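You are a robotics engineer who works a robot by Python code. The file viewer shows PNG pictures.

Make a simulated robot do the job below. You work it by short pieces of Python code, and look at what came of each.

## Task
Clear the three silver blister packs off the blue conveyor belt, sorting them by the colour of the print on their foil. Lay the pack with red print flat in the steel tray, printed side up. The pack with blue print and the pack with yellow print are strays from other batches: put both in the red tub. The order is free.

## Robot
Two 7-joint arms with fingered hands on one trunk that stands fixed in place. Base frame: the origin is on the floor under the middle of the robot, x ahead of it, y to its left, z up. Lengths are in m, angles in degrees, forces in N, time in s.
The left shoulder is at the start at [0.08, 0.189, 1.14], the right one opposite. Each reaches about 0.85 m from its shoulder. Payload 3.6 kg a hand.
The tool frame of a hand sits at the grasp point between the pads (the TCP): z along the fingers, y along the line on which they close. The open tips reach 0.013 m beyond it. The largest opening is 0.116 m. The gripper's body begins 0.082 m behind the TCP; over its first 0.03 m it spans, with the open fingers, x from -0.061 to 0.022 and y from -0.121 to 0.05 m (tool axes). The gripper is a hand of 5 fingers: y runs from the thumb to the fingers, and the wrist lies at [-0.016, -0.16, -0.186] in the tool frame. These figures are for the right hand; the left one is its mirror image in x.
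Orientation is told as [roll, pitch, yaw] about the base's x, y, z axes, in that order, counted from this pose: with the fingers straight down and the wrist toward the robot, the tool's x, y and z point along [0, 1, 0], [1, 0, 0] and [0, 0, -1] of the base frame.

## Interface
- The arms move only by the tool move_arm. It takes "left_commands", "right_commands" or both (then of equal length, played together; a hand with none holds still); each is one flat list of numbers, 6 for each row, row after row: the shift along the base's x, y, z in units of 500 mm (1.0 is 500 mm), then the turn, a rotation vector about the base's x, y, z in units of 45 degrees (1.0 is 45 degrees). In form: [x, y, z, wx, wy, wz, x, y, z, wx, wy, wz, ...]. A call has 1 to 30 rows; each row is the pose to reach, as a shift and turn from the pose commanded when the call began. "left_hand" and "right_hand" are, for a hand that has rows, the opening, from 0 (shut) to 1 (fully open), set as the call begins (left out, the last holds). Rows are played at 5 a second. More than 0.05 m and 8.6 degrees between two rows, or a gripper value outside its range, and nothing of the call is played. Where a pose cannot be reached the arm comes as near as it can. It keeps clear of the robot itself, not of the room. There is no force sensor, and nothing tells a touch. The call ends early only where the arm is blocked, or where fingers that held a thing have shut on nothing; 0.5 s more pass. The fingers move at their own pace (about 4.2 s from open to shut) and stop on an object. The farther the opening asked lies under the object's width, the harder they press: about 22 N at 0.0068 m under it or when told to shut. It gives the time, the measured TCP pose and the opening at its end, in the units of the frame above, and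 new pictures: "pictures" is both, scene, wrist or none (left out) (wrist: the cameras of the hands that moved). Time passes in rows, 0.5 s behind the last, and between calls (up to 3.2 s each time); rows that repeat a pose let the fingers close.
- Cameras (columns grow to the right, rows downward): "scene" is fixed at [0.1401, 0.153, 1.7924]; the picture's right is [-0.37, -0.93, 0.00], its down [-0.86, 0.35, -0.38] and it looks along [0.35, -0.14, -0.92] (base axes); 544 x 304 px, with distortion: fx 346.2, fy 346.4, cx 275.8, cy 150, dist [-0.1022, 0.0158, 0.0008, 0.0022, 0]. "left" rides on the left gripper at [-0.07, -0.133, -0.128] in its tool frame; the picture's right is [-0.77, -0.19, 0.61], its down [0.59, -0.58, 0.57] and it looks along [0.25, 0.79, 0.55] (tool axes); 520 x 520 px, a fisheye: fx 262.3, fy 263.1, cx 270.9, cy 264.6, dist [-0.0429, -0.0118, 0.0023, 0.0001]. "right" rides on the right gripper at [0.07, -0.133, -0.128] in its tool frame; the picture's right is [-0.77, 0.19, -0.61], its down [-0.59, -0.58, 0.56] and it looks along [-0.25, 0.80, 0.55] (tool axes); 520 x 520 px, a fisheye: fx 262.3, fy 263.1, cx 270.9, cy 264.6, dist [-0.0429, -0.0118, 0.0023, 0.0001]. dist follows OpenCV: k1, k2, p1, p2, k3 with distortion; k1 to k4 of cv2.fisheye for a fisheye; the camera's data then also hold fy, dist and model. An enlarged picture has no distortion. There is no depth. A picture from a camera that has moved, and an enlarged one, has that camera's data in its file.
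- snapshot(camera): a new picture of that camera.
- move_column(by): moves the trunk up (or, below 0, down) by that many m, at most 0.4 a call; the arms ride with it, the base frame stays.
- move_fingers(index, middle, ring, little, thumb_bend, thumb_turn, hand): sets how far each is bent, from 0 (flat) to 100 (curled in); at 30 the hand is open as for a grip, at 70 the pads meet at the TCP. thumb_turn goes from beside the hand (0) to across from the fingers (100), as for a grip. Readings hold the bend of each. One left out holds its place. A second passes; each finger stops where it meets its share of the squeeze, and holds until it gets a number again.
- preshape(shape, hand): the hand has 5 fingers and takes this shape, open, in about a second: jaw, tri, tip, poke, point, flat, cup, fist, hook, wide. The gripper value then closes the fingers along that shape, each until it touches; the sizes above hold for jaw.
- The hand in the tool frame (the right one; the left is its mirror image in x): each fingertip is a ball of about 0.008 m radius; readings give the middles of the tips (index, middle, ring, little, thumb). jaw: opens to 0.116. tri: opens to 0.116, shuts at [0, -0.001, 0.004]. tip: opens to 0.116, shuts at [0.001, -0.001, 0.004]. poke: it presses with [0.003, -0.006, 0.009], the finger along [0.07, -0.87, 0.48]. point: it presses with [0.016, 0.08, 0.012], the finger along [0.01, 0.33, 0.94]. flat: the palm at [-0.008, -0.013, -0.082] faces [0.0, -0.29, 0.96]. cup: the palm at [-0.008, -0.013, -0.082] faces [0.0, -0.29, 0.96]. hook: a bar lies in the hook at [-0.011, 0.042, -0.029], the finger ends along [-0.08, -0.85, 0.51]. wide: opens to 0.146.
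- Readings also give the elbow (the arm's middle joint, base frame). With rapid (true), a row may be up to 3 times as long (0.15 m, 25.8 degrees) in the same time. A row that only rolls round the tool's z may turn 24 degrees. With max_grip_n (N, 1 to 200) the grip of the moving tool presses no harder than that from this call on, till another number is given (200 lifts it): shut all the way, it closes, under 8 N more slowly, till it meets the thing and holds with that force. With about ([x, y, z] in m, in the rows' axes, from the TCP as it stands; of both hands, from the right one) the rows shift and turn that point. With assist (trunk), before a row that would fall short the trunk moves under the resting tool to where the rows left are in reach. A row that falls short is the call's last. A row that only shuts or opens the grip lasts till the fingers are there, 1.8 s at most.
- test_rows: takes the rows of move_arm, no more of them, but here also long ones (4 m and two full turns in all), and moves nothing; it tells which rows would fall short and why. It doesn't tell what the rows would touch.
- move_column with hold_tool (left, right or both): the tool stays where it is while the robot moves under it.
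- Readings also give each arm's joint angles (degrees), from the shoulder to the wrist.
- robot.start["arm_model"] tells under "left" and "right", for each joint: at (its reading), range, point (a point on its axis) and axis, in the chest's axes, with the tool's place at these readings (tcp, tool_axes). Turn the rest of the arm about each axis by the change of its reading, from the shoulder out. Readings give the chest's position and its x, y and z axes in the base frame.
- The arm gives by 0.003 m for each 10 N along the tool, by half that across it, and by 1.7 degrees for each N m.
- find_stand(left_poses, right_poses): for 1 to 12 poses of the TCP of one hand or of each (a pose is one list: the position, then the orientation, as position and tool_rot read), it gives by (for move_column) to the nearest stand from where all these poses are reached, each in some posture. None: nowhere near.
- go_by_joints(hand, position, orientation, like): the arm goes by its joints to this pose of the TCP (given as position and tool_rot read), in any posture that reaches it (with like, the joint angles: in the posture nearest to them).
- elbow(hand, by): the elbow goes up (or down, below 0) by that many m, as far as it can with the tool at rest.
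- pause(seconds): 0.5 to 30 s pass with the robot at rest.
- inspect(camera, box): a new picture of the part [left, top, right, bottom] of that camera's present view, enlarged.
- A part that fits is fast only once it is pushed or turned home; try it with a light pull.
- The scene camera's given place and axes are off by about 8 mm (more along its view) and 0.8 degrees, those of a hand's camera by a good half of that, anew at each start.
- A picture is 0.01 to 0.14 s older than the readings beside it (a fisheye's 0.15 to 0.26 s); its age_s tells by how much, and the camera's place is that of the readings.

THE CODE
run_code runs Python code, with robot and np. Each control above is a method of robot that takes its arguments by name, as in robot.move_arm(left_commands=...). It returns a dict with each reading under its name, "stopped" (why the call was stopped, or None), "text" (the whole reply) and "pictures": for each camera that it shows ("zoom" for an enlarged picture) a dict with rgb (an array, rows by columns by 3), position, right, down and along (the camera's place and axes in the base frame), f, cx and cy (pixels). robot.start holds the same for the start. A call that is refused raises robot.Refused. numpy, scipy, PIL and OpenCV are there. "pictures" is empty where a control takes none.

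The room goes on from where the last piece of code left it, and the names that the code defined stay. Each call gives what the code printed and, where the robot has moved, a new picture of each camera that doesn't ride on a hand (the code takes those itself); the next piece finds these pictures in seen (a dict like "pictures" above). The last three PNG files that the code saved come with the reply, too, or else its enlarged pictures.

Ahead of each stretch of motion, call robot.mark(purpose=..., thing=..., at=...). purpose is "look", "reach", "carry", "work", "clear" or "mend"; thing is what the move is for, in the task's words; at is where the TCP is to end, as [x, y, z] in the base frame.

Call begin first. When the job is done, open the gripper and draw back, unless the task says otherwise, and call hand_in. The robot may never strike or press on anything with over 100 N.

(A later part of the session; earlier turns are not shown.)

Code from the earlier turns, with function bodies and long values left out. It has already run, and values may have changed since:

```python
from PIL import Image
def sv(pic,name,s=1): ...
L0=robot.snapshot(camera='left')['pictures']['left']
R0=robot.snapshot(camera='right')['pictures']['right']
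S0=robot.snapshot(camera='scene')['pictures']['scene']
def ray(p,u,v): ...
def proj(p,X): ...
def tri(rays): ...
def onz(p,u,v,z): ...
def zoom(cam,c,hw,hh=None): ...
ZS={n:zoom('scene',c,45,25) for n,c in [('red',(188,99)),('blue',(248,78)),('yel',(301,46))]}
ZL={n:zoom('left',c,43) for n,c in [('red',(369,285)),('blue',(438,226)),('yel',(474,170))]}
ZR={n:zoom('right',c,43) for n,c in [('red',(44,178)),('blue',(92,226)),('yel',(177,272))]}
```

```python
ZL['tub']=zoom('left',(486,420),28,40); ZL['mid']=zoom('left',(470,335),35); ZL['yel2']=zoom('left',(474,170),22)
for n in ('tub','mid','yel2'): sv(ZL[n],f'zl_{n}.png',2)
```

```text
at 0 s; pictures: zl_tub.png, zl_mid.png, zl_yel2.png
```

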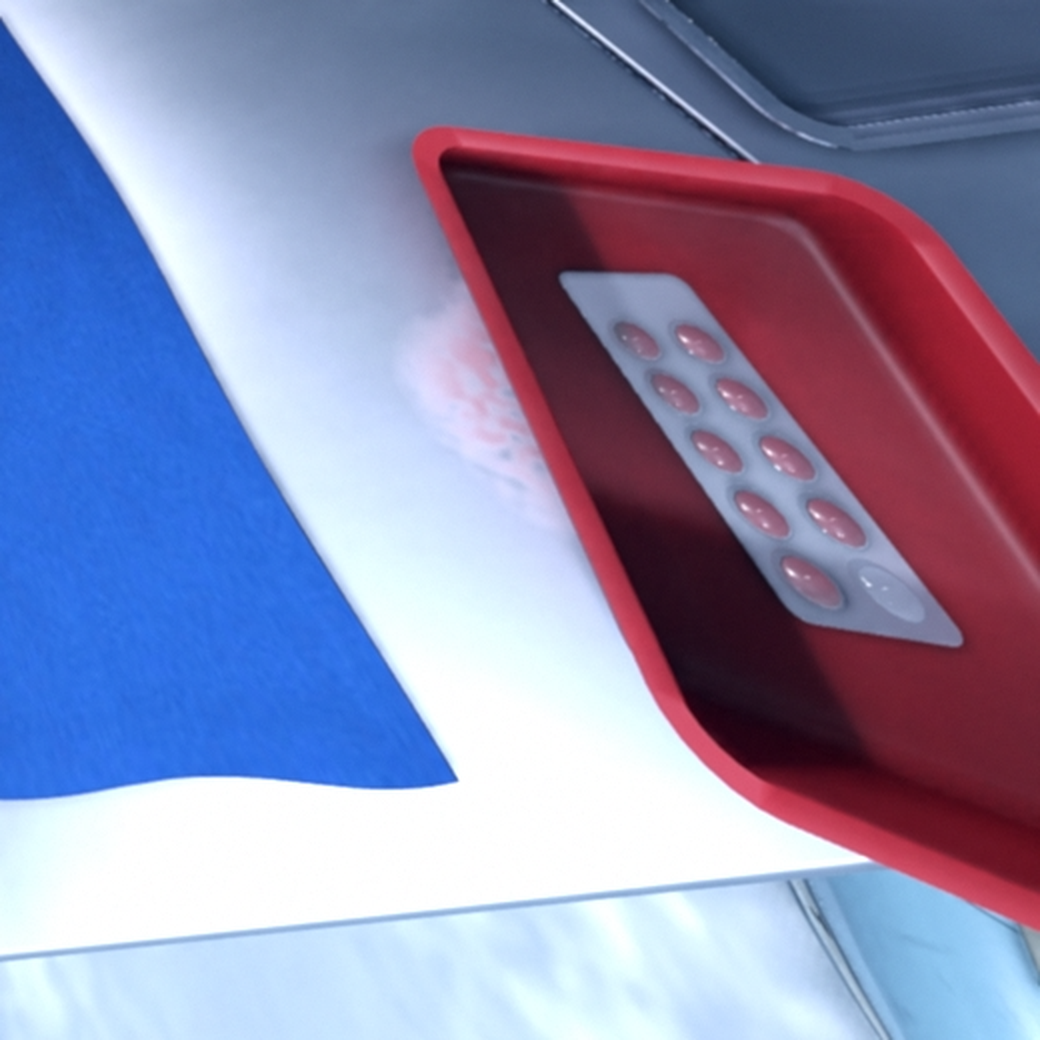

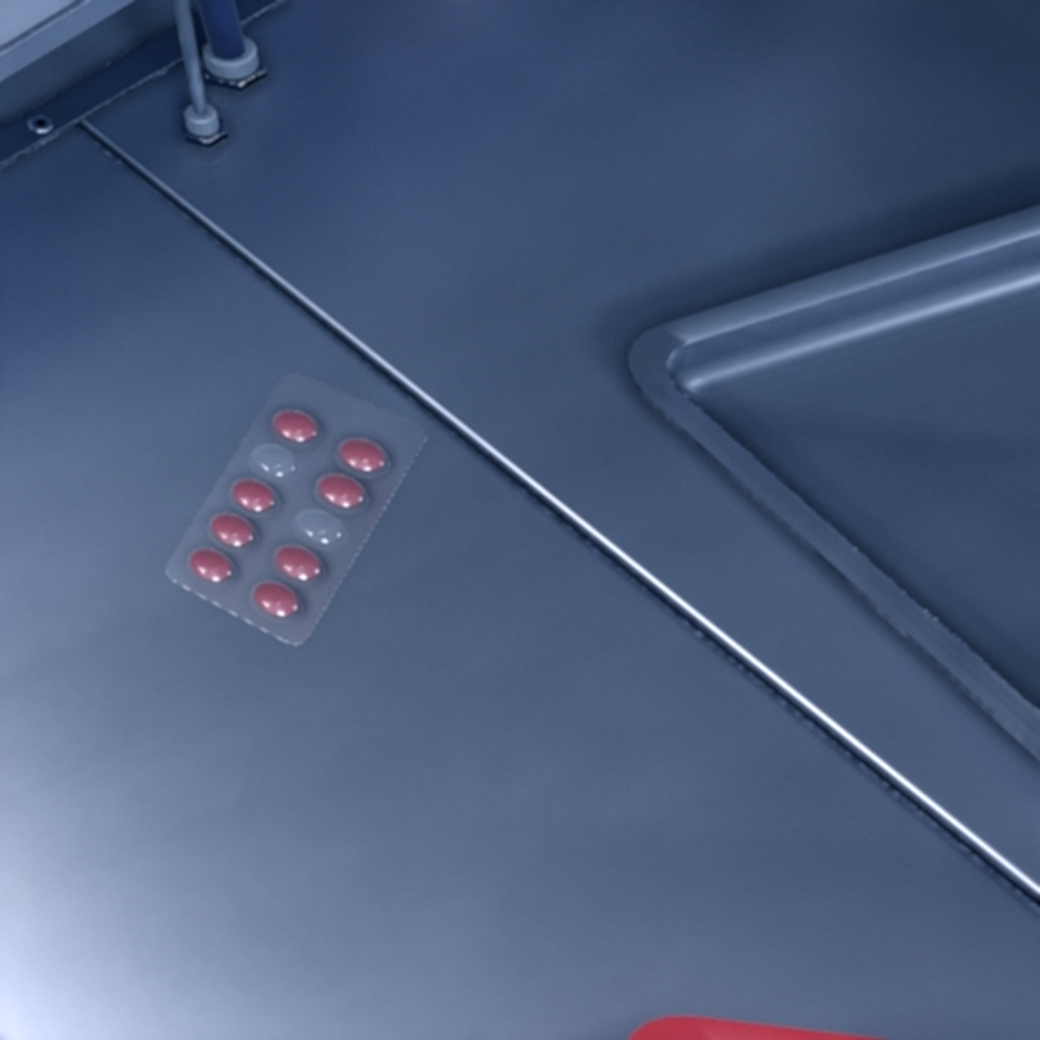

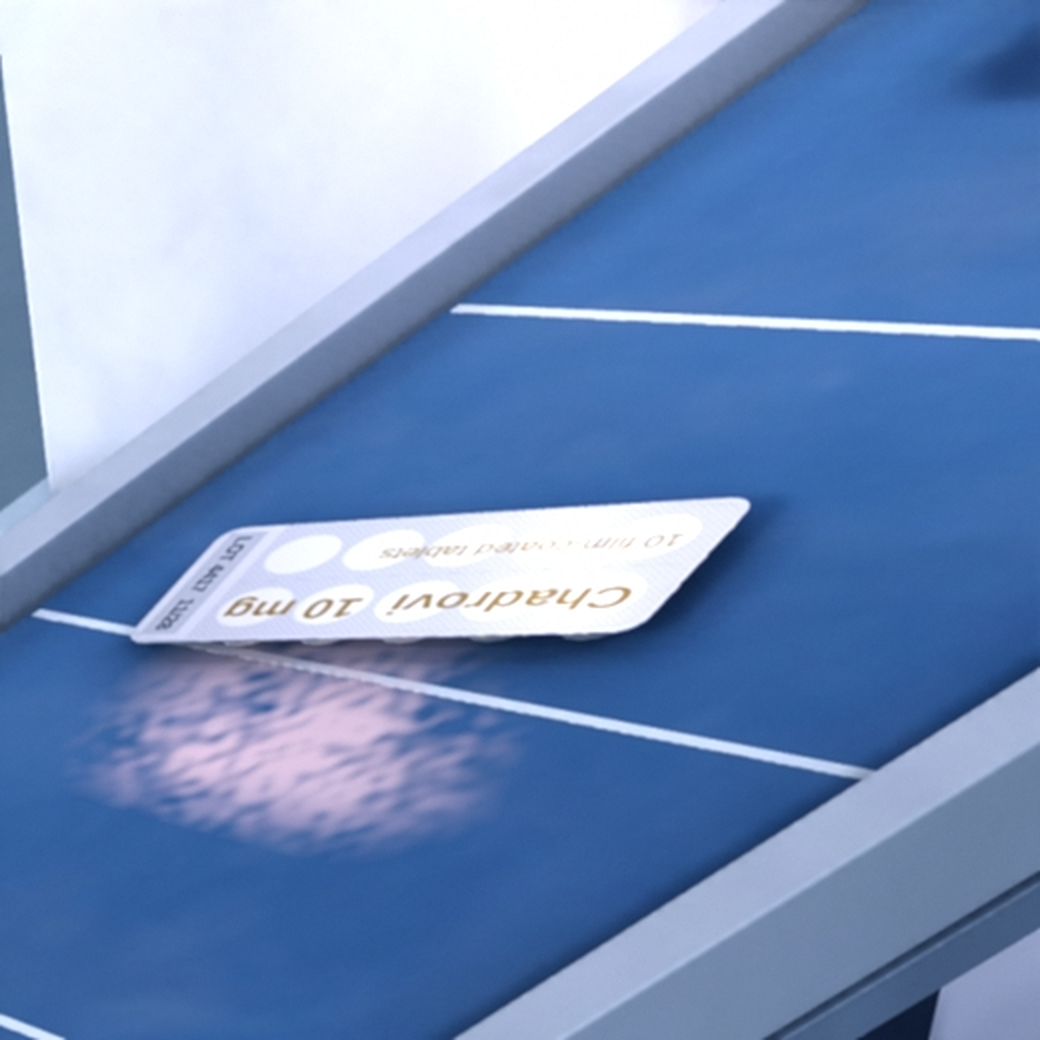

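```python
ZR['tray']=zoom('right',(80,400),55,65); ZR['mid']=zoom('right',(42,318),30); ZR['red2']=zoom('right',(44,178),22)
for n in ('tray','mid','red2'): sv(ZR[n],f'zr_{n}.png',2)
```

```text
at 0 s; pictures: zr_tray.png, zr_mid.png, zr_red2.png
```

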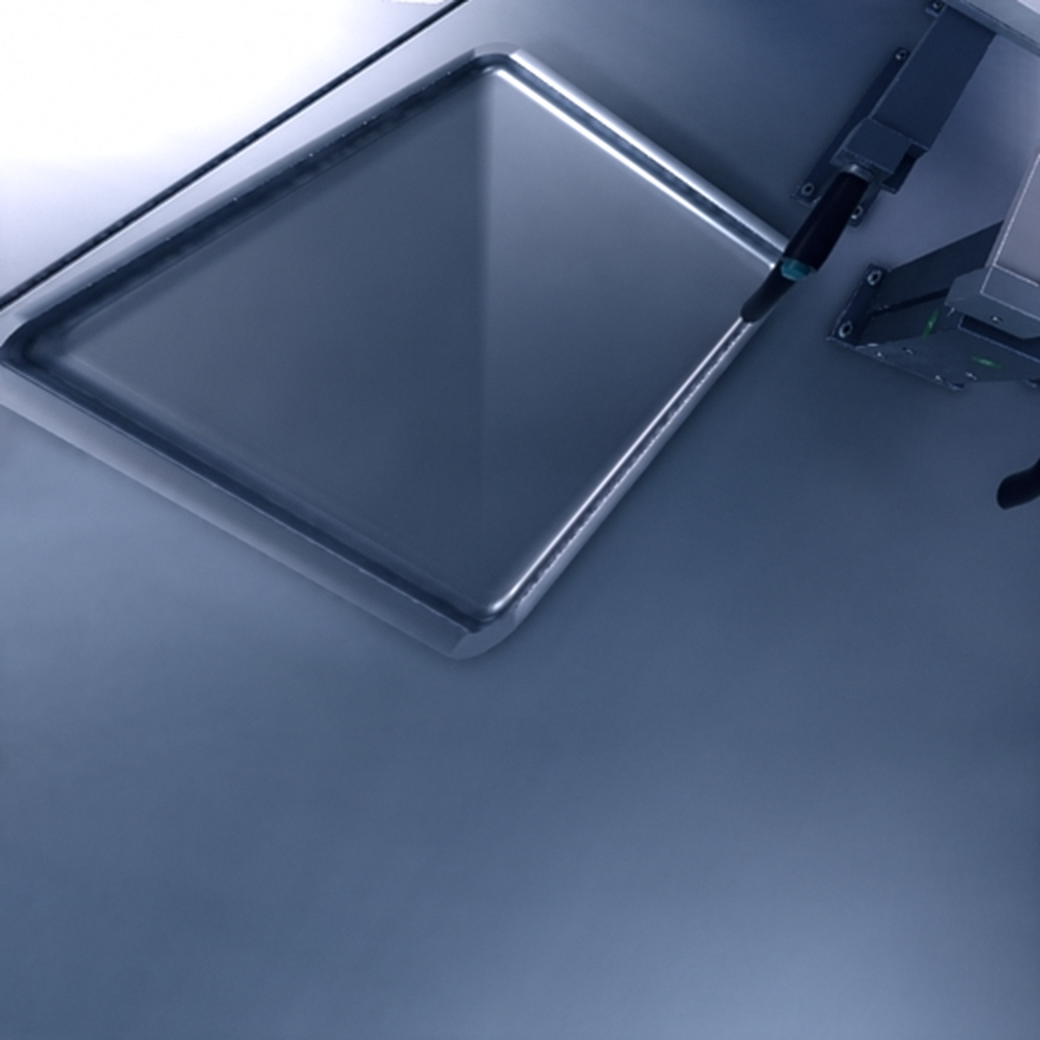

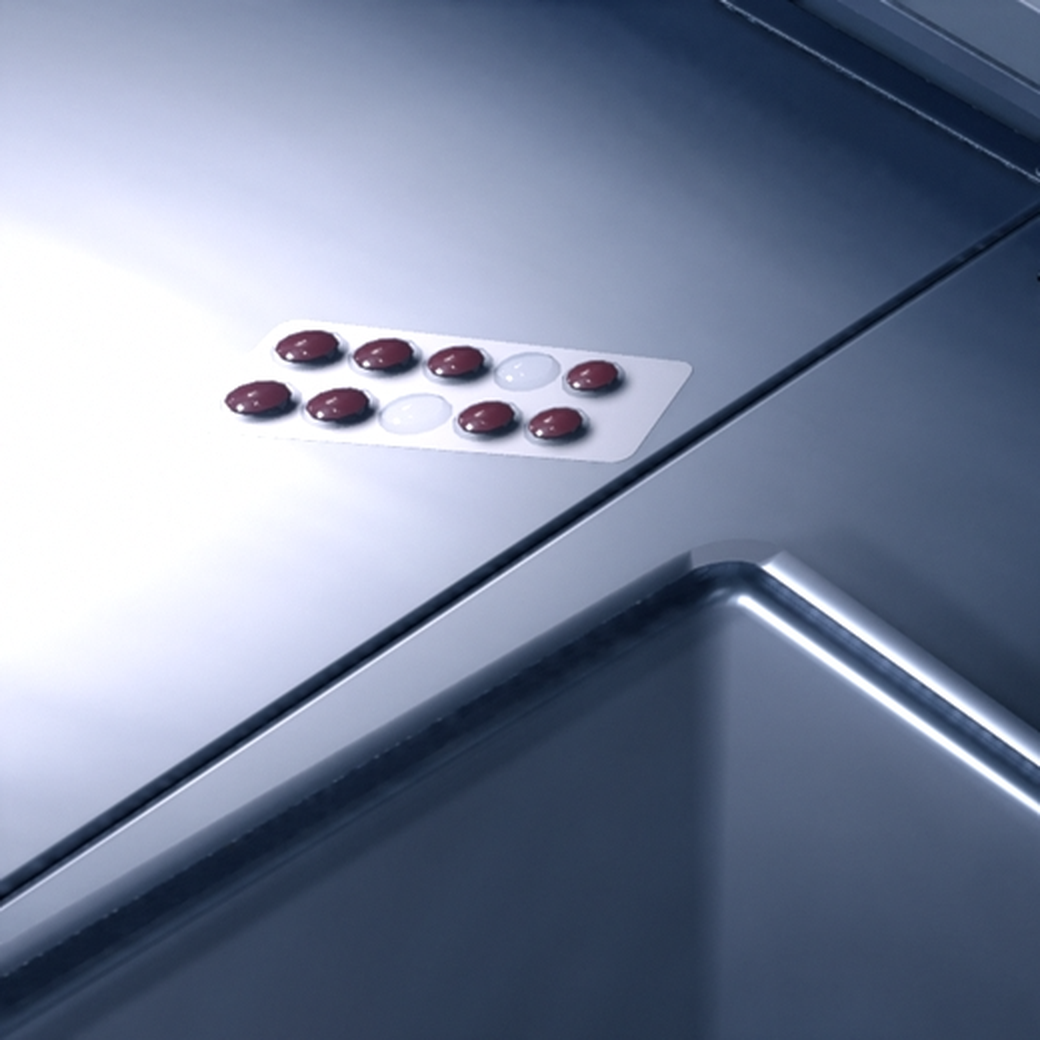

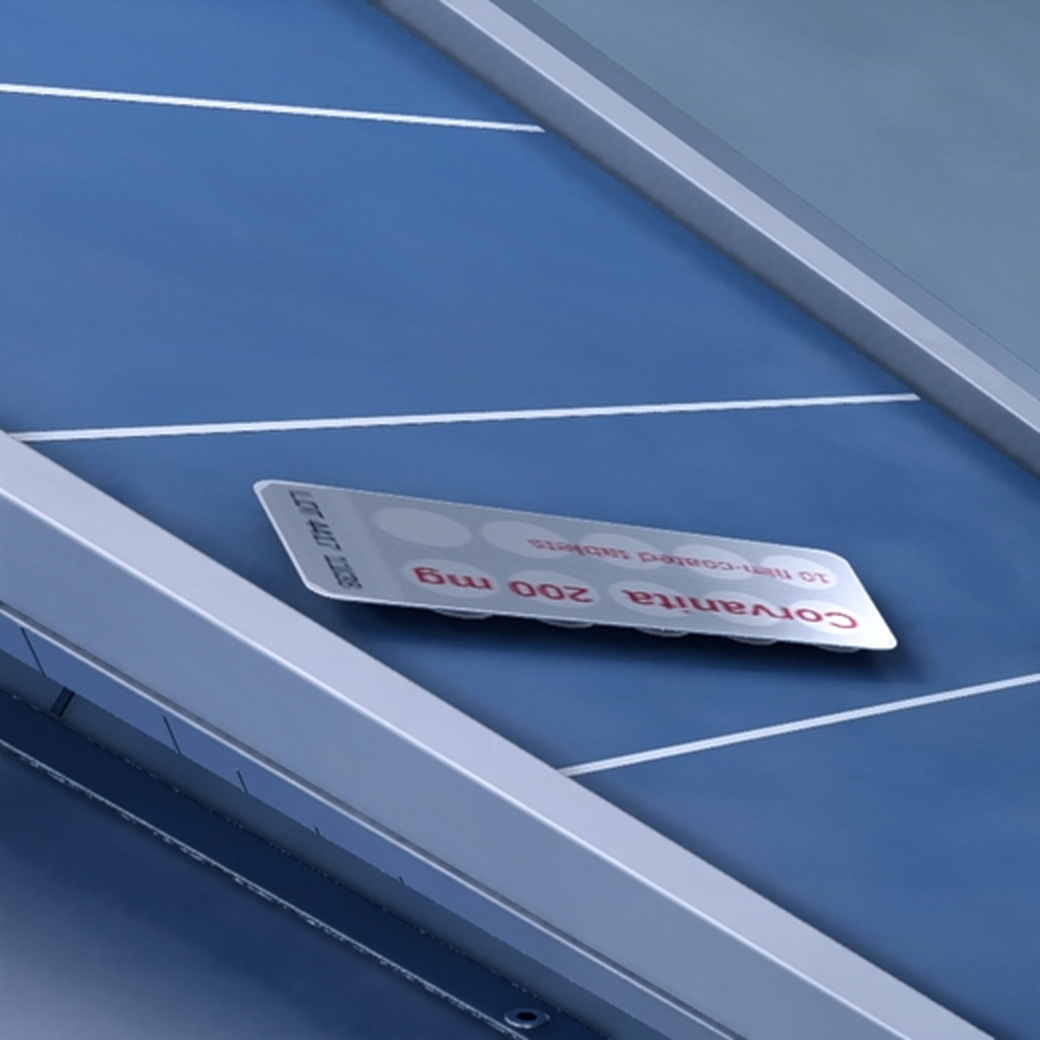

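```python
from scipy.optimize import least_squares
from scipy.spatial.transform import Rotation as Rot
OBS=[]
def ob(cam,pic,d,s=2):
    for n,(u,v) in d.items():
        uu,vv=(u+0.5)/s-0.5,(v+0.5)/s-0.5
        o,dd=ray(pic,uu,vv)
        Rm=np.stack([pic['right'],pic['down'],pic['along']],1)
        U,_,Vt=np.linalg.svd(Rm); Rm=U@Vt
        OBS.append((cam,n,o,Rm,Rm.T@dd))
ob('scene',ZS['red'],dict(rO=(504,383),rA=(515,145),rB=(662,156),rC=(598,465),rD=(446,454),w0=(213,4)))
ob('scene',ZS['blue'],dict(bO=(501,381),bA=(486,151),bB=(634,158),bC=(603,458),bD=(451,451)))
ob('scene',ZS['yel'],dict(yO=(502,236),yA=(698,382),yB=(589,457),yC=(376,243),yD=(485,172),w4=(360,154),w5=(714,41),w3=(0,268),chute=(984,67)))
ob('left',ZL['red'],dict(rO=(421,609),rA=(347,328),rB=(540,277),rC=(587,680),rD=(371,719),w1=(368,30)))
ob('left',ZL['blue'],dict(bO=(394,654),bA=(274,502),bB=(436,446),bC=(555,673),bD=(369,724),w2=(11,507),w3=(307,291),w4=(634,54)))
ob('left',ZL['yel2'],dict(yO=(304,554),yA=(757,496),yB=(638,632),yC=(127,642),yD=(230,528),w4=(36,612),w5=(455,309)))
ob('left',ZL['yel'],dict(g2top=(238,167),g2mid=(314,672),chute=(666,703)))
ob('right',ZR['red2'],dict(rO=(422,527),rA=(838,552),rB=(903,651),rC=(310,595),rD=(248,478),w0=(918,398),wm1=(543,129),screw=(526,1017)))
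ob('right',ZR['blue'],dict(bO=(509,557),bA=(785,507),bB=(849,605),bC=(457,652),bD=(384,535),w1=(529,143),w2=(841,366),screw=(445,928),br1=(834,64),br2=(976,166)))
ob('right',ZR['yel'],dict(yO=(649,423),yA=(631,725),yB=(416,650),yC=(533,292),yD=(720,371),w4=(647,252)))
ob('right',ZR['red'],dict(g1top=(955,390)))
ob('right',R0,dict(g2top=(685,198),g2mid=(509,387)))
ob('left',L0,dict(g1top=(531,146),br2=(749,367),br1=(720,387)))
ob('scene',ZS['mid'],dict(screw=(642,96),p1=(691,348),p2=(717,372),p3=(604,431),p4=(629,455),mat1=(262,439)))
ob('left',ZL['mid'],dict(screw=(41,124),p1=(295,425),p2=(362,454),p3=(211,565),p4=(276,599)))
ob('right',ZR['mid'],dict(p1=(592,376),p2=(555,423),p3=(307,346),p4=(258,398)))
ob('left',L0,dict(mat1=(779,754)))
ob('scene',ZS['tub'],dict(t1=(524,270),t2=(571,265),t3=(538,430),t4=(583,384)))
ob('left',ZL['tub'],dict(t1=(638,340),t2=(700,343),t3=(810,581),t4=(836,521),mat2=(458,780)))
ob('scene',S0,dict(mat2=(656,784)),s=3)
ob('scene',ZS['tray'],dict(s1=(671,8),s2=(863,6),s3=(894,66),lever=(800,82)))
ob('right',ZR['tray'],dict(s1=(808,189),s2=(874,276),s3=(846,329),lever=(750,316)))
SIG={'scene':(0.006,0.6),'left':(0.003,0.35),'right':(0.003,0.35)}
cams=['scene','left','right']
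def cray(o,Rm,dc,c):
    return o+Rm@c[:3], Rm@Rot.from_rotvec(c[3:]).apply(dc)
def bundle(extra=None,sig=0.0008,verbose=True):
    names=sorted({n for _,n,*_ in OBS if sum(1 for x in OBS if x[1]==n)>1 and len({tuple(np.round(x[2],3)) for x in OBS if x[1]==n})>1})
    X0=np.array([tri([(o,Rm@dc) for c,m,o,Rm,dc in OBS if m==n])[0] for n in names])
    O=[x for x in OBS if x[1] in names]
    ci=np.array([cams.index(x[0]) for x in O]); ni=np.array([names.index(x[1]) for x in O])
    oo=np.array([x[2] for x in O]); RR=np.array([x[3] for x in O]); dc=np.array([x[4] for x in O])
    def f(x):
        C=x[:18].reshape(3,6);X=x[18:].reshape(-1,3)
        o=oo+np.einsum('nij,nj->ni',RR,C[ci,:3]); d=np.einsum('nij,nj->ni',RR,Rot.from_rotvec(C[ci,3:]).apply(dc))
        v=X[ni]-o; v/=np.linalg.norm(v,axis=1)[:,None]
        r=list((np.cross(v,d)/sig).ravel())
        for i,c in enumerate(cams): r+=list(C[i,:3]/SIG[c][0])+list(C[i,3:]/np.radians(SIG[c][1]))
        P=dict(zip(names,X))
        W=[P[n] for n in names if n[0]=='w']
        r+=[(w[2]-np.mean([q[2] for q in W]))/0.0003 for w in W]
        for grp in (['p1','p2','p3','p4'],['mat1','mat2'],['rO','bO','yO']):
            m=np.mean([P[n][2] for n in grp]); r+=[(P[n][2]-m)/0.001 for n in grp]
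        r+=[(P['g2top'][0]-P['g2mid'][0])/0.001,(P['g2top'][1]-P['g2mid'][1])/0.001,(P['g2top'][2]-P['g1top'][2])/0.001]
        if extra: r+=extra(P,C)
        return np.array(r)
    s=least_squares(f,np.r_[np.zeros(18),X0.ravel()],loss='soft_l1',f_scale=2,x_scale=0.01)
    C=s.x[:18].reshape(3,6);P=dict(zip(names,s.x[18:].reshape(-1,3)))
    cov=np.linalg.inv(s.jac.T@s.jac); sd=np.sqrt(np.diag(cov))
    if verbose:
        for i,c in enumerate(cams): print(c,C[i,:3],np.degrees(C[i,3:]))
        res=np.linalg.norm(s.fun[:3*len(O)].reshape(-1,3),axis=1)
        for j,n in enumerate(names): print(n,P[n],sd[18+3*j:21+3*j],np.round(res[ni==j],1))
    return dict(zip(cams,C)),P
CAL,P=bundle()
```

```text
scene [-0.0004  0.0078  0.0089] [-0.5879 -0.486  -0.413 ]
left [-0.0009  0.0012 -0.0045] [-0.146   0.3628  0.5663]
right [ 0.0018 -0.0022  0.0039] [ 0.1511 -0.2873  0.0303]
bA [0.7452 0.0265 0.9311] [0.0048 0.0026 0.0051] [0.4 0.1 0.3]
bB [ 0.7287 -0.0065  0.9312] [0.0047 0.0026 0.0051] [0.8 0.1 0.2]
bC [0.6519 0.0302 0.9307] [0.0041 0.0025 0.005 ] [0.7 0.2 0.1]
bD [0.6677 0.0629 0.9309] [0.0042 0.0025 0.005 ] [0.7 0.1 0.3]
bO [0.6809 0.0455 0.9314] [0.0043 0.0025 0.005 ] [0.3 0.6 0.6]
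br1 [0.8463 0.1065 0.9962] [0.0057 0.0028 0.0048] [3.  4.1]
br2 [0.8526 0.064  0.9917] [0.0057 0.0028 0.0048] [0.4 0.5]
chute [ 0.7483 -0.2791  0.9668] [0.0052 0.0045 0.0052] [0.2 0.1]
g1top [0.9019 0.1033 1.3071] [0.0059 0.0028 0.0031] [0.9 0. ]
g2mid [ 0.8976 -0.187   1.0765] [0.0061 0.0035 0.0042] [0.7 0.8]
g2top [ 0.8981 -0.188   1.3319] [0.006  0.0035 0.0031] [0.7 1.3]
lever [ 0.463  -0.2118  0.7978] [0.0035 0.0035 0.0069] [1.7 0.7]
mat1 [0.5942 0.2837 0.7185] [0.0046 0.0036 0.0079] [1.  0.5]
mat2 [0.2679 0.2922 0.7184] [0.0036 0.0036 0.0078] [0.6 1. ]
p1 [0.5647 0.0864 0.7214] [0.004  0.0026 0.0069] [0.3 0.5 0.4]
p2 [0.5495 0.0794 0.7215] [0.0039 0.0026 0.0069] [0.6 0.5 0.2]
p3 [0.541  0.1372 0.7215] [0.0038 0.0027 0.0069] [0.3 0.1 0.2]
p4 [0.5258 0.1302 0.7213] [0.0038 0.0027 0.0069] [0.4 0.2 0.2]
rA [0.7406 0.2065 0.9324] [0.0049 0.0031 0.0052] [0.4 0.7 0.8]
rB [0.725  0.1739 0.9316] [0.0047 0.0029 0.0051] [0.4 0.2 0.2]
rC [0.6487 0.2119 0.9317] [0.0041 0.003  0.0051] [0.3 0.3 0.5]
rD [0.6653 0.2446 0.9311] [0.0043 0.0032 0.0051] [0.5 0.1 0.2]
rO [0.678  0.2267 0.9319] [0.0044 0.0031 0.0051] [0.  0.1 0.2]
s1 [ 0.539  -0.2013  0.7268] [0.004  0.0035 0.0077] [0.2 0.1]
s2 [ 0.5093 -0.2756  0.7303] [0.0039 0.0041 0.0081] [0.9 0.4]
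s3 [ 0.4798 -0.2768  0.7278] [0.0038 0.0041 0.0078] [0.2 0.1]
screw [0.693  0.0656 0.7276] [0.0051 0.0029 0.0079] [297.3   7.7   0.6   0.5]
t1 [0.3467 0.1363 0.724 ] [0.0034 0.0027 0.0077] [0. 0.]
t2 [0.3423 0.1202 0.7234] [0.0034 0.0027 0.0077] [0.1 0.1]
t3 [0.2926 0.1513 0.7237] [0.0035 0.0027 0.0076] [0.2 0.1]
t4 [0.3019 0.131  0.7227] [0.0035 0.0027 0.0076] [0.1 0. ]
w0 [0.815  0.2663 0.9239] [0.0055 0.0037 0.0053] [0.3 0.3]
w1 [0.8147 0.1646 0.9239] [0.0055 0.003  0.0053] [0.2 0.3]
w2 [0.8145 0.0636 0.9238] [0.0054 0.0027 0.0053] [0.4 0.5]
w3 [ 0.8147 -0.0379  0.9238] [0.0055 0.0029 0.0053] [0.6 0.3]
w4 [ 0.8144 -0.1387  0.9239] [0.0055 0.0032 0.0053] [0.2 0.1 0.5 0.3]
w5 [ 0.8143 -0.2397  0.9239] [0.0056 0.004  0.0053] [0.3 0.2]
yA [ 0.7106 -0.1885  0.9311] [0.0047 0.0034 0.0052] [0.1 0.2 0.2]
yB [ 0.6995 -0.1539  0.931 ] [0.0045 0.0032 0.0051] [0.3 0.2 0.1]
yC [ 0.7799 -0.129   0.9315] [0.0052 0.0031 0.0052] [0.5 0.4 0.1]
yD [ 0.7909 -0.1638  0.9315] [0.0053 0.0033 0.0052] [0.2 0.5 0.3]
yO [ 0.7697 -0.1597  0.9315] [0.0051 0.0033 0.0052] [0.8 0.1 0.3]
at 0 s; pictures: none, as the robot has not moved
```

```python
i=[k for k,x in enumerate(OBS) if x[1]=='screw'][0]; OBS.pop(i)
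OBS[:]=[x for x in OBS if x[1]!='br1']
CAL,P=bundle(verbose=False)
print(CAL)
def fix(pic,cam):
    q=dict(pic); Rm=np.stack([pic['right'],pic['down'],pic['along']],1); U,_,Vt=np.linalg.svd(Rm); Rm=U@Vt
    c=CAL[cam]; q['position']=np.array(pic['position'])+Rm@c[:3]; R2=Rm@Rot.from_rotvec(c[3:]).as_matrix()
    q['right'],q['down'],q['along']=R2.T; return q
def r2(cam,pic,u,v,s=2): return ray(fix(pic,cam),(u+.5)/s-.5,(v+.5)/s-.5)
def z2(cam,pic,u,v,z,s=2):
    o,d=r2(cam,pic,u,v,s); return o+d*(z-o[2])/d[2]
def pack(k):
    A,B,C,D=[P[k+x] for x in 'ABCD']; c=(A+B+C+D)/4; l=(A+B-C-D)/2; w=(A+D-B-C)/2
    return c,np.degrees(np.arctan2(l[1],l[0])),np.linalg.norm(l),np.linalg.norm(w)
for k in 'rby': print(k,pack(k))
print([P[f'w{i}'] for i in range(6)],P['mat1'])
# rails: lines along y -> intersect in xz
def xz(rs):
    A=[];b=[]
    for o,d in rs:
        n=np.array([d[2],-d[0]]);n/=np.linalg.norm(n);A.append(n);b.append(n@o[[0,2]])
    s=np.linalg.lstsq(np.array(A),np.array(b),rcond=None)[0]; return s,np.array(A)@s-b
print('near inner top',xz([r2('scene',ZS['red'],386,553),r2('left',ZL['red'],326,872),r2('right',ZR['yel'],120,838)]))
print('near outer top',xz([r2('scene',ZS['red'],720,490),r2('left',ZL['red'],600,775),r2('right',ZR['yel'],150,950)]))
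for nm,(cam,pic,u,v) in dict(far_in_top=('right',ZR['yel'],700,203),far2=('left',ZL['red'],150,128)).items():
    o,d=r2(cam,pic,u,v); print(nm,o+d*(P['w4'][0]-o[0])/d[0])
for z in (0.935,0.94,0.945): print(z,z2('scene',ZS['red'],386,553,z),z2('left',ZL['red'],326,872,z),z2('right',ZR['yel'],120,838,z),z2('right',ZR['yel'],150,950,z))
print('tub corner',tri([r2('scene',ZS['tub'],421,83),r2('left',ZL['tub'],443,153)]),tri([r2('scene',ZS['tub'],712,106),r2('left',ZL['tub'],880,212)]),tri([r2('scene',ZS['tub'],370,505),r2('left',ZL['tub'],722,745)]))
for z in (0.78,):
    T=[z2('scene',ZS['tub'],u,v,z) for u,v in [(412,74),(724,98),(687,541),(361,513)]]; print(T,np.mean(T,0),[np.linalg.norm(T[i]-T[i-1]) for i in range(4)],np.degrees(np.arctan2(*(T[0]-T[3])[1::-1])))
print('tray',tri([r2('scene',ZS['tray'],233,166),r2('left',ZL['mid'],686,343),r2('right',ZR['mid'],763,567)]))
TR=[z2('scene',ZS['tray'],u,v,0.738) for u,v in [(212,170),(768,58),(880,410),(293,536)]]; print(TR,np.mean(TR,0),[np.linalg.norm(TR[i]-TR[i-1]) for i in range(4)],np.degrees(np.arctan2(*(TR[0]-TR[3])[1::-1])))
for nm,kw in dict(Rred=dict(right_poses=[[.695,.209,.937,0,0,63.4]]),Rblue=dict(right_poses=[[.698,.028,.937,0,0,64.6]]),RyelL=dict(right_poses=[[.745,-.159,.937,0,0,17.2]]),RyelW=dict(right_poses=[[.745,-.159,.937,0,0,107.2]]),RyelW2=dict(right_poses=[[.745,-.159,.937,0,0,-72.8]]),
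  Lyel=dict(left_poses=[[.745,-.159,.937,0,0,-72.8]]),Lred=dict(left_poses=[[.695,.209,.937,0,0,63.4]]),Lred2=dict(left_poses=[[.695,.209,.937,0,0,-116.6]]),Rtub=dict(right_poses=[[.32,.135,.75,0,0,63]]),Ltub=dict(left_poses=[[.32,.135,.75,0,0,-117]]),Rtray=dict(right_poses=[[.42,-.09,.735,0,0,63]])).items():
    try: r=robot.find_stand(**kw); print(nm,r['text'])
    except Exception as e: print(nm,e)
```

```text
{'scene': array([-0.001 ,  0.0086,  0.0087, -0.0081, -0.0085, -0.0038]), 'left': array([-0.001 ,  0.0007, -0.0042,  0.0013,  0.0053,  0.0116]), 'right': array([ 0.0015, -0.0018,  0.0037,  0.0032, -0.0014,  0.0034])}
r (array([0.6972, 0.2087, 0.9321]), np.float64(-26.81742746727066), np.float64(0.08491296820584818), np.float64(0.03647292046465092))
b (array([0.7   , 0.0275, 0.9314]), np.float64(-25.499044014938576), np.float64(0.08542359283584447), np.float64(0.03668839301471457))
y (array([ 0.7463, -0.1598,  0.9317]), np.float64(-163.06436244816786), np.float64(0.08416793706328861), np.float64(0.03646343655762541))
[array([0.8177, 0.2655, 0.9246]), array([0.817 , 0.1637, 0.9246]), array([0.8165, 0.0626, 0.9245]), array([ 0.8163, -0.0391,  0.9246]), array([ 0.8156, -0.1399,  0.9246]), array([ 0.8152, -0.2409,  0.9246])] [0.5972 0.2838 0.7183]
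near inner top (array([0.6399, 0.9419]), array([ 0.0008,  0.0004, -0.0012]))
near outer top (array([0.608 , 0.9746]), array([ 0.0006,  0.    , -0.0006]))
far_in_top [ 0.8156 -0.1428  0.943 ]
far2 [0.8156 0.2119 0.9404]
0.935 [0.6449 0.2641 0.935 ] [0.6449 0.2643 0.935 ] [ 0.6428 -0.1401  0.935 ] [ 0.6306 -0.1531  0.935 ]
0.94 [0.6419 0.2635 0.94  ] [0.6416 0.2636 0.94  ] [ 0.6397 -0.1406  0.94  ] [ 0.6277 -0.1534  0.94  ]
0.945 [0.6389 0.2629 0.945 ] [0.6383 0.2629 0.945 ] [ 0.6366 -0.141   0.945 ] [ 0.6247 -0.1537  0.945 ]
tub corner (array([0.4089, 0.1486, 0.7872]), [0.00013419090100459105, 0.00013419090100445105]) (array([0.3644, 0.0591, 0.7888]), [7.210238958093982e-05, 7.210238958099474e-05]) (array([0.2833, 0.2108, 0.7857]), [0.0005417458427965208, 0.0005417458427965414])
[array([0.4151, 0.1503, 0.78  ]), array([0.3676, 0.0533, 0.78  ]), array([0.2353, 0.1194, 0.78  ]), array([0.2827, 0.2152, 0.78  ])] [0.3252 0.1345 0.78  ] [np.float64(0.14745453699080038), np.float64(0.10796836852774923), np.float64(0.14782547248169037), np.float64(0.10685669284420876)] -26.12635211868935
tray (array([ 0.5369, -0.0004,  0.7376]), [0.0002145274701345742, 0.00022544098691432458, 5.7628725134091266e-05])
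[array([0.5386, 0.0083, 0.738 ]), array([ 0.4999, -0.2256,  0.738 ]), array([ 0.3451, -0.2   ,  0.738 ]), array([0.3834, 0.0354, 0.738 ])] [ 0.4417 -0.0955  0.738 ] [np.float64(0.15750199196289352), np.float64(0.23714511952705705), np.float64(0.15684173389655467), np.float64(0.2384514239421984)] -9.900645459557513
Rred by: None
Rblue by: -0.2
RyelL by: -0.2
RyelW by: None
RyelW2 by: None
Lyel by: None
Lred by: -0.2
Lred2 by: None
Rtub by: 0.0
Ltub by: 0.0
Rtray by: 0.0
at 0 s; pictures: scene
```

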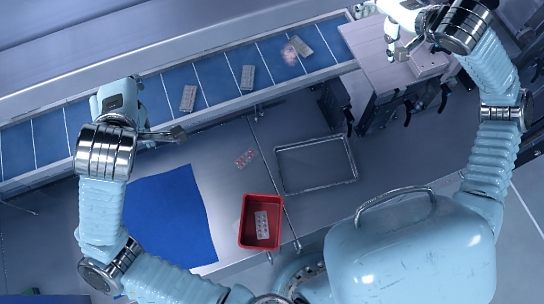

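```python
AM=robot.start['arm_model']
R00=np.array([[0,1,0],[1,0,0],[0,0,-1.]]).T
def Rt(rpy): return Rot.from_euler('xyz',rpy,degrees=True).as_matrix()@R00
def rpy(R): return Rot.from_matrix(R@R00.T).as_euler('xyz',degrees=True)
def fk(h,q,chest):
    m=AM[h];R=np.eye(3);t=np.zeros(3);pts=[]
    for i in range(7):
        a=np.array(m['axis'][i]);a=a/np.linalg.norm(a);p=np.array(m['point'][i])
        pts.append(R@p+t)
        Ri=Rot.from_rotvec(a*np.radians(q[i]-m['at'][i])).as_matrix()
        t=t+R@(p-Ri@p);R=R@Ri
    cp,cR=chest
    return cp+cR@(R@np.array(m['tcp'])+t), cR@R@np.array(m['tool_axes']).T, np.array([cp+cR@p for p in pts])
def chest_of(r): return np.array(r['chest position']),np.array(r['chest axes']).T
CH0=chest_of(robot.start)
def ik(h,p,R,chest,q0,w=1e-4):
    lo,hi=np.array(AM[h]['range']).T; q0=np.clip(np.array(q0,float),lo+.01,hi-.01)
    def f(q):
        a,b,_=fk(h,q,chest); return np.r_[a-p,0.3*Rot.from_matrix(b@R.T).as_rotvec(),w*np.radians(q-q0)]
    s=least_squares(f,q0,bounds=(lo,hi),x_scale=50); return s.x,np.linalg.norm(s.fun[:3]),np.degrees(np.linalg.norm(s.fun[3:6])/.3)
for h in ('left','right'):
    a,b,pts=fk(h,AM[h]['at'],CH0);print(a,pts,np.linalg.norm(pts[3]-pts[1]),np.linalg.norm(pts[5]-pts[3]))
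def grasp_R(yaw,tilt=0,pitch=0): return Rt([0,0,yaw])@Rot.from_euler('y',tilt,degrees=True).as_matrix()@Rot.from_euler('x',pitch,degrees=True).as_matrix()
def fs(h,p,R):
    return robot.find_stand(**{h+'_poses':[[float(x) for x in list(p)+list(rpy(R))]]})['by']
for h,p,yaw,ts in [('right',[.697,.209,.938],63.2,(0,-5,-10,-15,-20,-30)),('right',[.7,.0275,.938],64.5,(0,-5,-10,-20)),('left',[.746,-.16,.938],-73,(0,5,10,15,20,30)),('right',[.746,-.16,.938],107,(-10,-20,-30,-40)),('right',[.746,-.16,.938],-73,(10,20,30))]:
    print(h,p,yaw,[(t,fs(h,p,grasp_R(yaw,t))) for t in ts], grasp_R(yaw,ts[-1])[:,2])
def row(p0,R0,p,R): return list((np.array(p)-p0)/0.5)+list(np.degrees(Rot.from_matrix(R@R0.T).as_rotvec())/45)
st=robot.start
for h,p,yaw in [('right',[.697,.209,.938],63.2),('right',[.7,.0275,.938],64.5),('left',[.697,.209,.938],63.2),('left',[.746,-.16,.938],-73),('right',[.746,-.16,.938],17)]:
    r=robot.test_rows(**{h+'_commands':[float(x) for x in row(np.array(st[h+'_position']),Rt(st[h+'_tool_rot']),p,grasp_R(yaw))]}); print(h,p,yaw,r['text'])
```

```text
[0.5281 0.2819 1.1867] [[0.061  0.1246 1.1305]
 [0.0809 0.189  1.1396]
 [0.1396 0.2609 1.1272]
 [0.2898 0.422  1.1235]
 [0.3297 0.3948 1.2071]
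 [0.368  0.2981 1.373 ]
 [0.4089 0.2981 1.3362]] 0.31331259402503386 0.289373281361754
[ 0.5449 -0.241   1.1702] [[ 0.0609 -0.1246  1.1305]
 [ 0.0814 -0.1887  1.1406]
 [ 0.1372 -0.2636  1.1357]
 [ 0.2836 -0.428   1.1459]
 [ 0.3312 -0.3851  1.2182]
 [ 0.3847 -0.2573  1.3566]
 [ 0.4256 -0.2573  1.3198]] 0.3133893886976657 0.28946883586195693
right [0.697, 0.209, 0.938] 63.2 [(0, None), (-5, -0.2), (-10, -0.2), (-15, -0.2), (-20, -0.2), (-30, -0.2)] [ 0.4463 -0.2254 -0.866 ]
right [0.7, 0.0275, 0.938] 64.5 [(0, -0.2), (-5, -0.2), (-10, -0.2), (-20, -0.2)] [ 0.3087 -0.1472 -0.9397]
left [0.746, -0.16, 0.938] -73 [(0, None), (5, None), (10, None), (15, None), (20, None), (30, -0.2)] [ 0.4782  0.1462 -0.866 ]
right [0.746, -0.16, 0.938] 107 [(-10, None), (-20, None), (-30, None), (-40, None)] [ 0.6147  0.1879 -0.766 ]
right [0.746, -0.16, 0.938] -73 [(10, -0.2), (20, -0.2), (30, -0.2)] [ 0.4782  0.1462 -0.866 ]
right [0.697, 0.209, 0.938] 63.2 right hand would fall short: row 1 (row 1: the arm is stretched; short by 0.005 m and 1.0 degrees; the last pose is in reach with the trunk moved by -0.05 m; with assist the robot looks for a place from which the rows are in reach)
right fingertips at the last pose, as now bent (base frame): [[0.718, 0.272, 0.935], [0.735, 0.263, 0.935], [0.751, 0.255, 0.94], [0.765, 0.248, 0.96], [0.666, 0.149, 0.936]]
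right [0.7, 0.0275, 0.938] 64.5 every row is in reach
right fingertips at the last pose, as now bent (base frame): [[0.72, 0.091, 0.935], [0.737, 0.082, 0.935], [0.753, 0.075, 0.94], [0.768, 0.068, 0.96], [0.671, -0.033, 0.936]]
left [0.697, 0.209, 0.938] 63.2 every row is in reach
left fingertips at the last pose, as now bent (base frame): [[0.735, 0.264, 0.933], [0.718, 0.273, 0.933], [0.702, 0.281, 0.938], [0.687, 0.288, 0.958], [0.667, 0.149, 0.934]]
left [0.746, -0.16, 0.938] -73 left hand would fall short: row 1 (row 1: the arm is stretched; short by 0.059 m and 8.0 degrees; no clear posture reaches the last pose from here; with assist the robot looks for a place from which the rows are in reach)
left fingertips at the last pose, as now bent (base frame): [[0.756, -0.226, 0.933], [0.775, -0.22, 0.933], [0.792, -0.215, 0.938], [0.807, -0.21, 0.958], [0.726, -0.096, 0.934]]
right [0.746, -0.16, 0.938] 17 every row is in reach
right fingertips at the last pose, as now bent (base frame): [[0.806, -0.132, 0.935], [0.812, -0.151, 0.935], [0.817, -0.168, 0.94], [0.821, -0.183, 0.96], [0.681, -0.18, 0.936]]
at 0 s; pictures: scene
```

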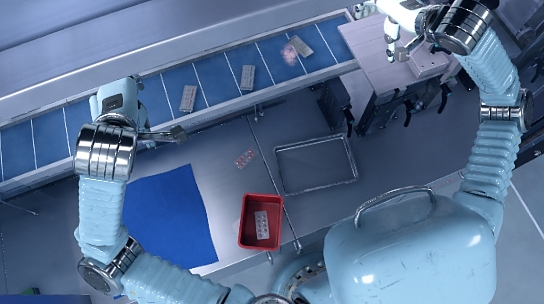

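```python
def tool_pt(h,pic,st,u,v,x0,s=2):
    o,d=r2(h,pic,u,v,s); R=Rt(st[h+'_tool_rot']); p=np.array(st[h+'_position'])
    o=R.T@(o-p); d=R.T@d; return o+d*(x0-o[0])/d[0]
for n,(u,v,x0) in dict(ttip=(482,817,0),tIP=(498,775,0.009),tMCP=(572,682,0.014),tbase=(735,555,0.015),itip=(545,527,.009),iDIP=(570,490,.011),iPIP=(605,455,.012),iMCP=(690,465,.012)).items(): print(n,tool_pt('right',R0,st,u,v,x0))
ZR['hand']=zoom('right',(305,315),110); ZL['hand']=zoom('left',(225,305),110)
from PIL import ImageDraw
def overlay(pic,cam,pts,name,s=2,rad=None,cal=True):
    im=Image.fromarray(pic['rgb']); im=im.resize((im.width*s,im.height*s),Image.LANCZOS); dr=ImageDraw.Draw(im)
    q=fix(pic,cam) if cal else pic
    for X in pts:
        u,v=(proj(q,X)[0]+.5)*s-.5
        dr.ellipse([u-2,v-2,u+2,v+2],fill=(255,0,0))
        if rad:
            d=np.array(X)-q['position']; d/=np.linalg.norm(d); a=np.cross(d,[0,0,1]);a/=np.linalg.norm(a);b=np.cross(d,a)
            c=[tuple((proj(q,X+rad*(a*np.cos(t)+b*np.sin(t)))[0]+.5)*s-.5) for t in np.linspace(0,2*np.pi,30)]
            dr.line(c,fill=(255,255,0))
    im.save(name)
def tips(h,st): return np.array(st[h+'_position'])+np.array(st[h+'_fingertips'])@Rt(st[h+'_tool_rot']).T
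overlay(ZR['hand'],'right',tips('right',st),'hr.png',rad=.008); overlay(ZL['hand'],'left',tips('left',st),'hl.png',rad=.008)
ZS['rh']=zoom('scene',(410,45),80,45); overlay(ZS['rh'],'scene',tips('right',st),'hs.png',rad=.008)
```

```text
ttip [ 0.     -0.0732  0.0017]
tIP [ 0.009  -0.068  -0.0178]
tMCP [ 0.014  -0.0548 -0.0501]
tbase [ 0.015  -0.0507 -0.0977]
itip [0.009  0.0632 0.0012]
iDIP [ 0.011   0.0719 -0.0171]
iPIP [ 0.012   0.0704 -0.0421]
iMCP [ 0.012   0.0027 -0.0868]
at 0 s; pictures: hr.png, hl.png, hs.png
```

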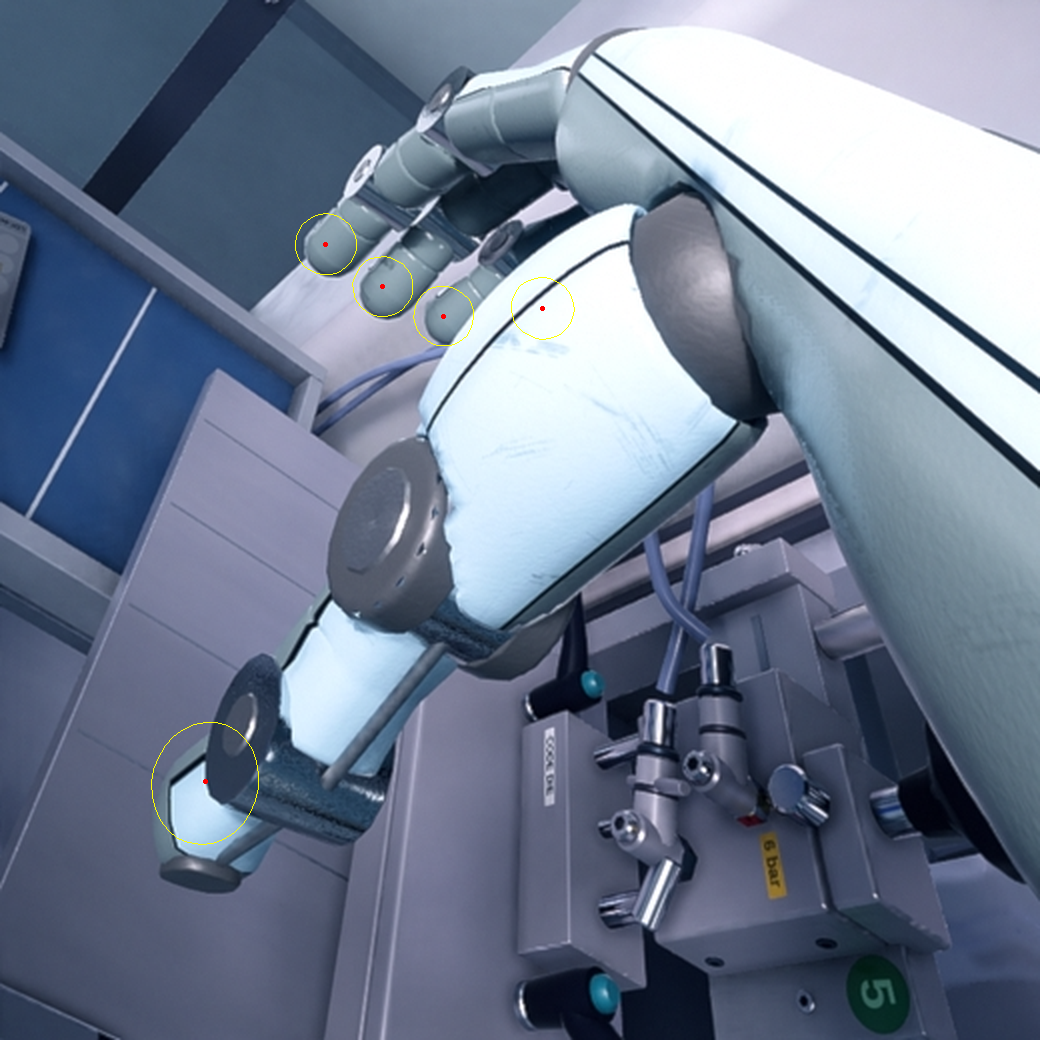

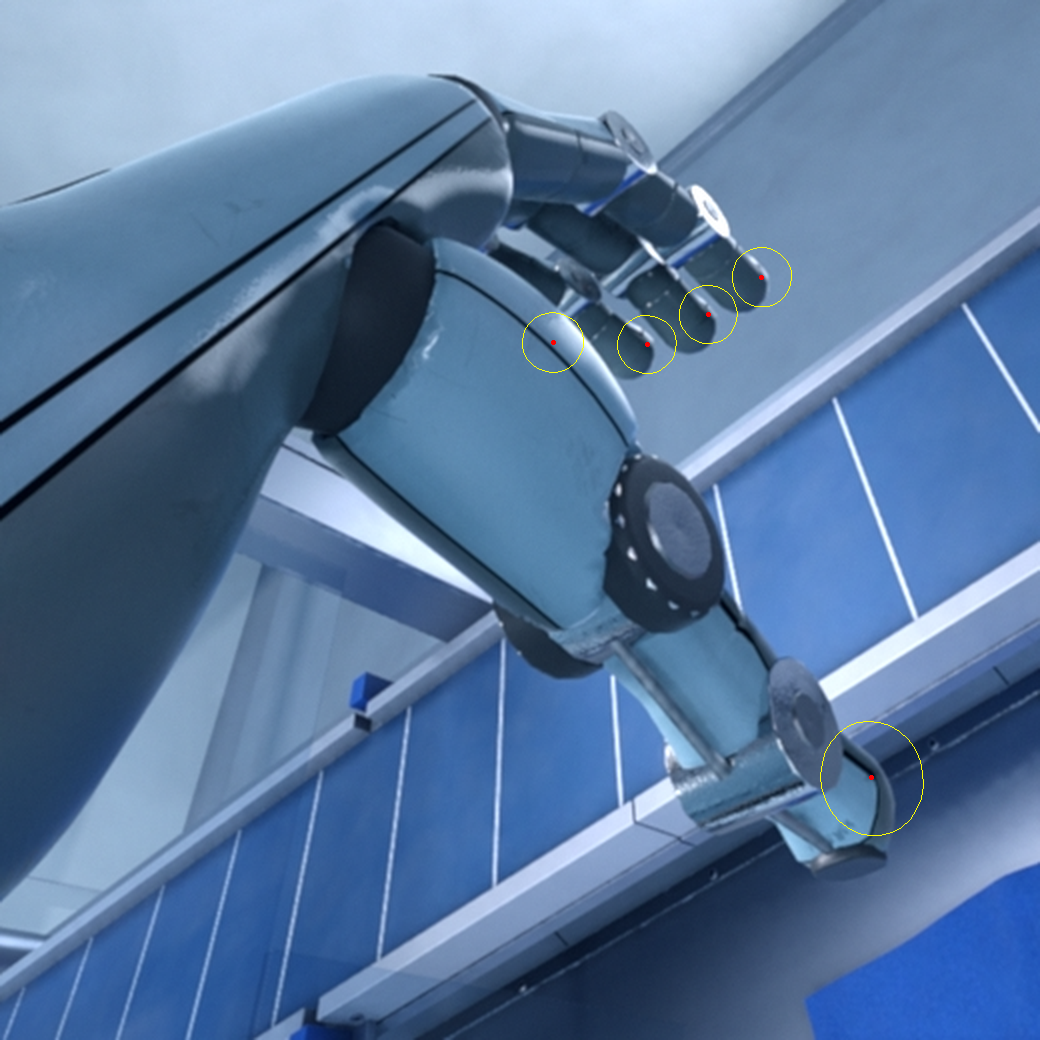

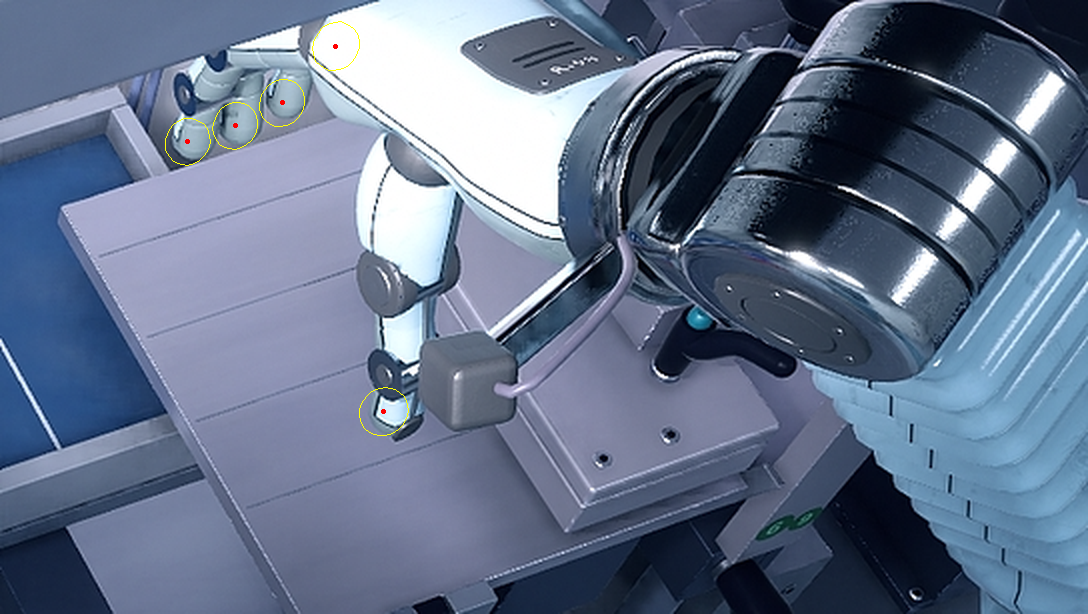

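```python
import time
def tr(h,poses,st):
    p0=np.array(st[h+'_position']);Ra=Rt(st[h+'_tool_rot'])
    r=robot.test_rows(**{h+'_commands':[float(x) for p,R in poses for x in row(p0,Ra,p,R)]}); return r['text'].split('\n')[0]
t0=time.time()
for t in (0,5,10,15,20): print('L yel',t,tr('left',[([.746,-.16,.94],grasp_R(-73,t))],st))
for t in (0,5,10): print('L yel near',t,tr('left',[([.725,-.166,.94],grasp_R(-73,t))],st))
for t in (0,5,10): print('R yel',t,tr('right',[([.746,-.16,.94],grasp_R(-73,t))],st))
for h in ('left','right'):
    for y in (-116,-26,0,20,64,110,154): print(h,'tub',y,tr(h,[([.45,.135 if h=='left' else 0,1.0],grasp_R(y/2)),([.325,.135,.9],grasp_R(y)),([.325,.135,.755],grasp_R(y))],st))
print(time.time()-t0)
```

```text
L yel 0 left hand would fall short: row 1 (row 1: the arm is stretched; short by 0.059 m and 8.0 degrees; no clear posture reaches the last pose from here; with assist the robot looks for a place from which the rows are in reach)
L yel 5 left hand would fall short: row 1 (row 1: the arm is stretched; short by 0.047 m and 6.0 degrees; the last pose is in reach with the trunk moved by -0.2 m; with assist the robot looks for a place from which the rows are in reach)
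L yel 10 left hand would fall short: row 1 (row 1: the arm is stretched; short by 0.032 m and 4.0 degrees; the last pose is in reach with the trunk moved by -0.15 m; with assist the robot looks for a place from which the rows are in reach)
L yel 15 left hand would fall short: row 1 (row 1: the arm is stretched; short by 0.018 m and 2.0 degrees; the last pose is in reach with the trunk moved by -0.05 m; with assist the robot looks for a place from which the rows are in reach)
L yel 20 left hand would fall short: row 1 (row 1: the arm is stretched; short by 0.003 m and 0.0 degrees; the last pose is in reach with the trunk moved by -0.05 m; with assist the robot looks for a place from which the rows are in reach)
L yel near 0 left hand would fall short: row 1 (row 1: the arm is stretched; short by 0.041 m and 6.0 degrees; the last pose is in reach with the trunk moved by -0.15 m; with assist the robot looks for a place from which the rows are in reach)
L yel near 5 left hand would fall short: row 1 (row 1: the arm is stretched; short by 0.027 m and 4.0 degrees; the last pose is in reach with the trunk moved by -0.1 m; with assist the robot looks for a place from which the rows are in reach)
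L yel near 10 left hand would fall short: row 1 (row 1: the arm is stretched; short by 0.011 m and 1.0 degrees; the last pose is in reach with the trunk moved by -0.05 m; with assist the robot looks for a place from which the rows are in reach)
R yel 0 right hand would fall short: row 1 (row 1: the arm is stretched; short by 0.018 m and 4.0 degrees; the last pose is in reach with the trunk moved by -0.1 m; with assist the robot looks for a place from which the rows are in reach)
R yel 5 right hand would fall short: row 1 (row 1: the arm is stretched; short by 0.006 m and 1.0 degrees; the last pose is in reach with the trunk moved by -0.05 m; with assist the robot looks for a place from which the rows are in reach)
R yel 10 every row is in reach
left tub -116 every row is in reach
left tub -26 left hand would fall short: row 1, 2, 3 (row 1: joint 4, 6 at its end (1 is at the shoulder); short by 0.03 m and 1.0 degrees; the last pose is in reach with the trunk moved by 0.05 m; with assist the robot looks for a place from which the rows are in reach)
left tub 0 left hand would fall short: row 1, 2, 3 (row 1: joint 4, 6 at its end (1 is at the shoulder); short by 0.043 m and 0.0 degrees; the last pose is in reach with the trunk moved by 0.05 m; with assist the robot looks for a place from which the rows are in reach)
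left tub 20 left hand would fall short: row 1, 2, 3 (row 1: joint 4, 6 at its end (1 is at the shoulder); short by 0.049 m and 2.0 degrees; the last pose is in reach with the trunk moved by 0.05 m; with assist the robot looks for a place from which the rows are in reach)
left tub 64 left hand would fall short: row 2, 3 (row 2: joint 4, 6, 7 at its end (1 is at the shoulder); short by 0.062 m and 12.0 degrees; another posture of the arm reaches the last pose; with assist the robot looks for a place from which the rows are in reach)
left tub 110 left hand would fall short: row 3 (row 3: the arm would meet the robot's body; short by 0.145 m and 0.0 degrees; another posture of the arm reaches the last pose; with assist the robot looks for a place from which the rows are in reach)
left tub 154 left hand would fall short: row 2, 3 (row 2: joint 3, 7 at its end (1 is at the shoulder); short by 0.052 m and 25.0 degrees; another posture of the arm reaches the last pose; with assist the robot looks for a place from which the rows are in reach)
right tub -116 right hand would fall short: row 2, 3 (row 2: the arm would meet the robot's body; short by 0.12 m and 33.0 degrees; no clear posture reaches the last pose from here; it does with the tool turned by [13.0, -7.0, 0.0] degrees about the base axes; with assist the robot looks for a place from which the rows are in reach)
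right tub -26 right hand would fall short: row 2 (row 2: the arm would meet the other arm; short by 0.019 m and 1.0 degrees; another posture of the arm reaches the last pose; with assist the robot looks for a place from which the rows are in reach)
right tub 0 every row is in reach
right tub 20 every row is in reach
right tub 64 every row is in reach
right tub 110 every row is in reach
right tub 154 every row is in reach
12.05051326751709
at 0 s; pictures: scene
```

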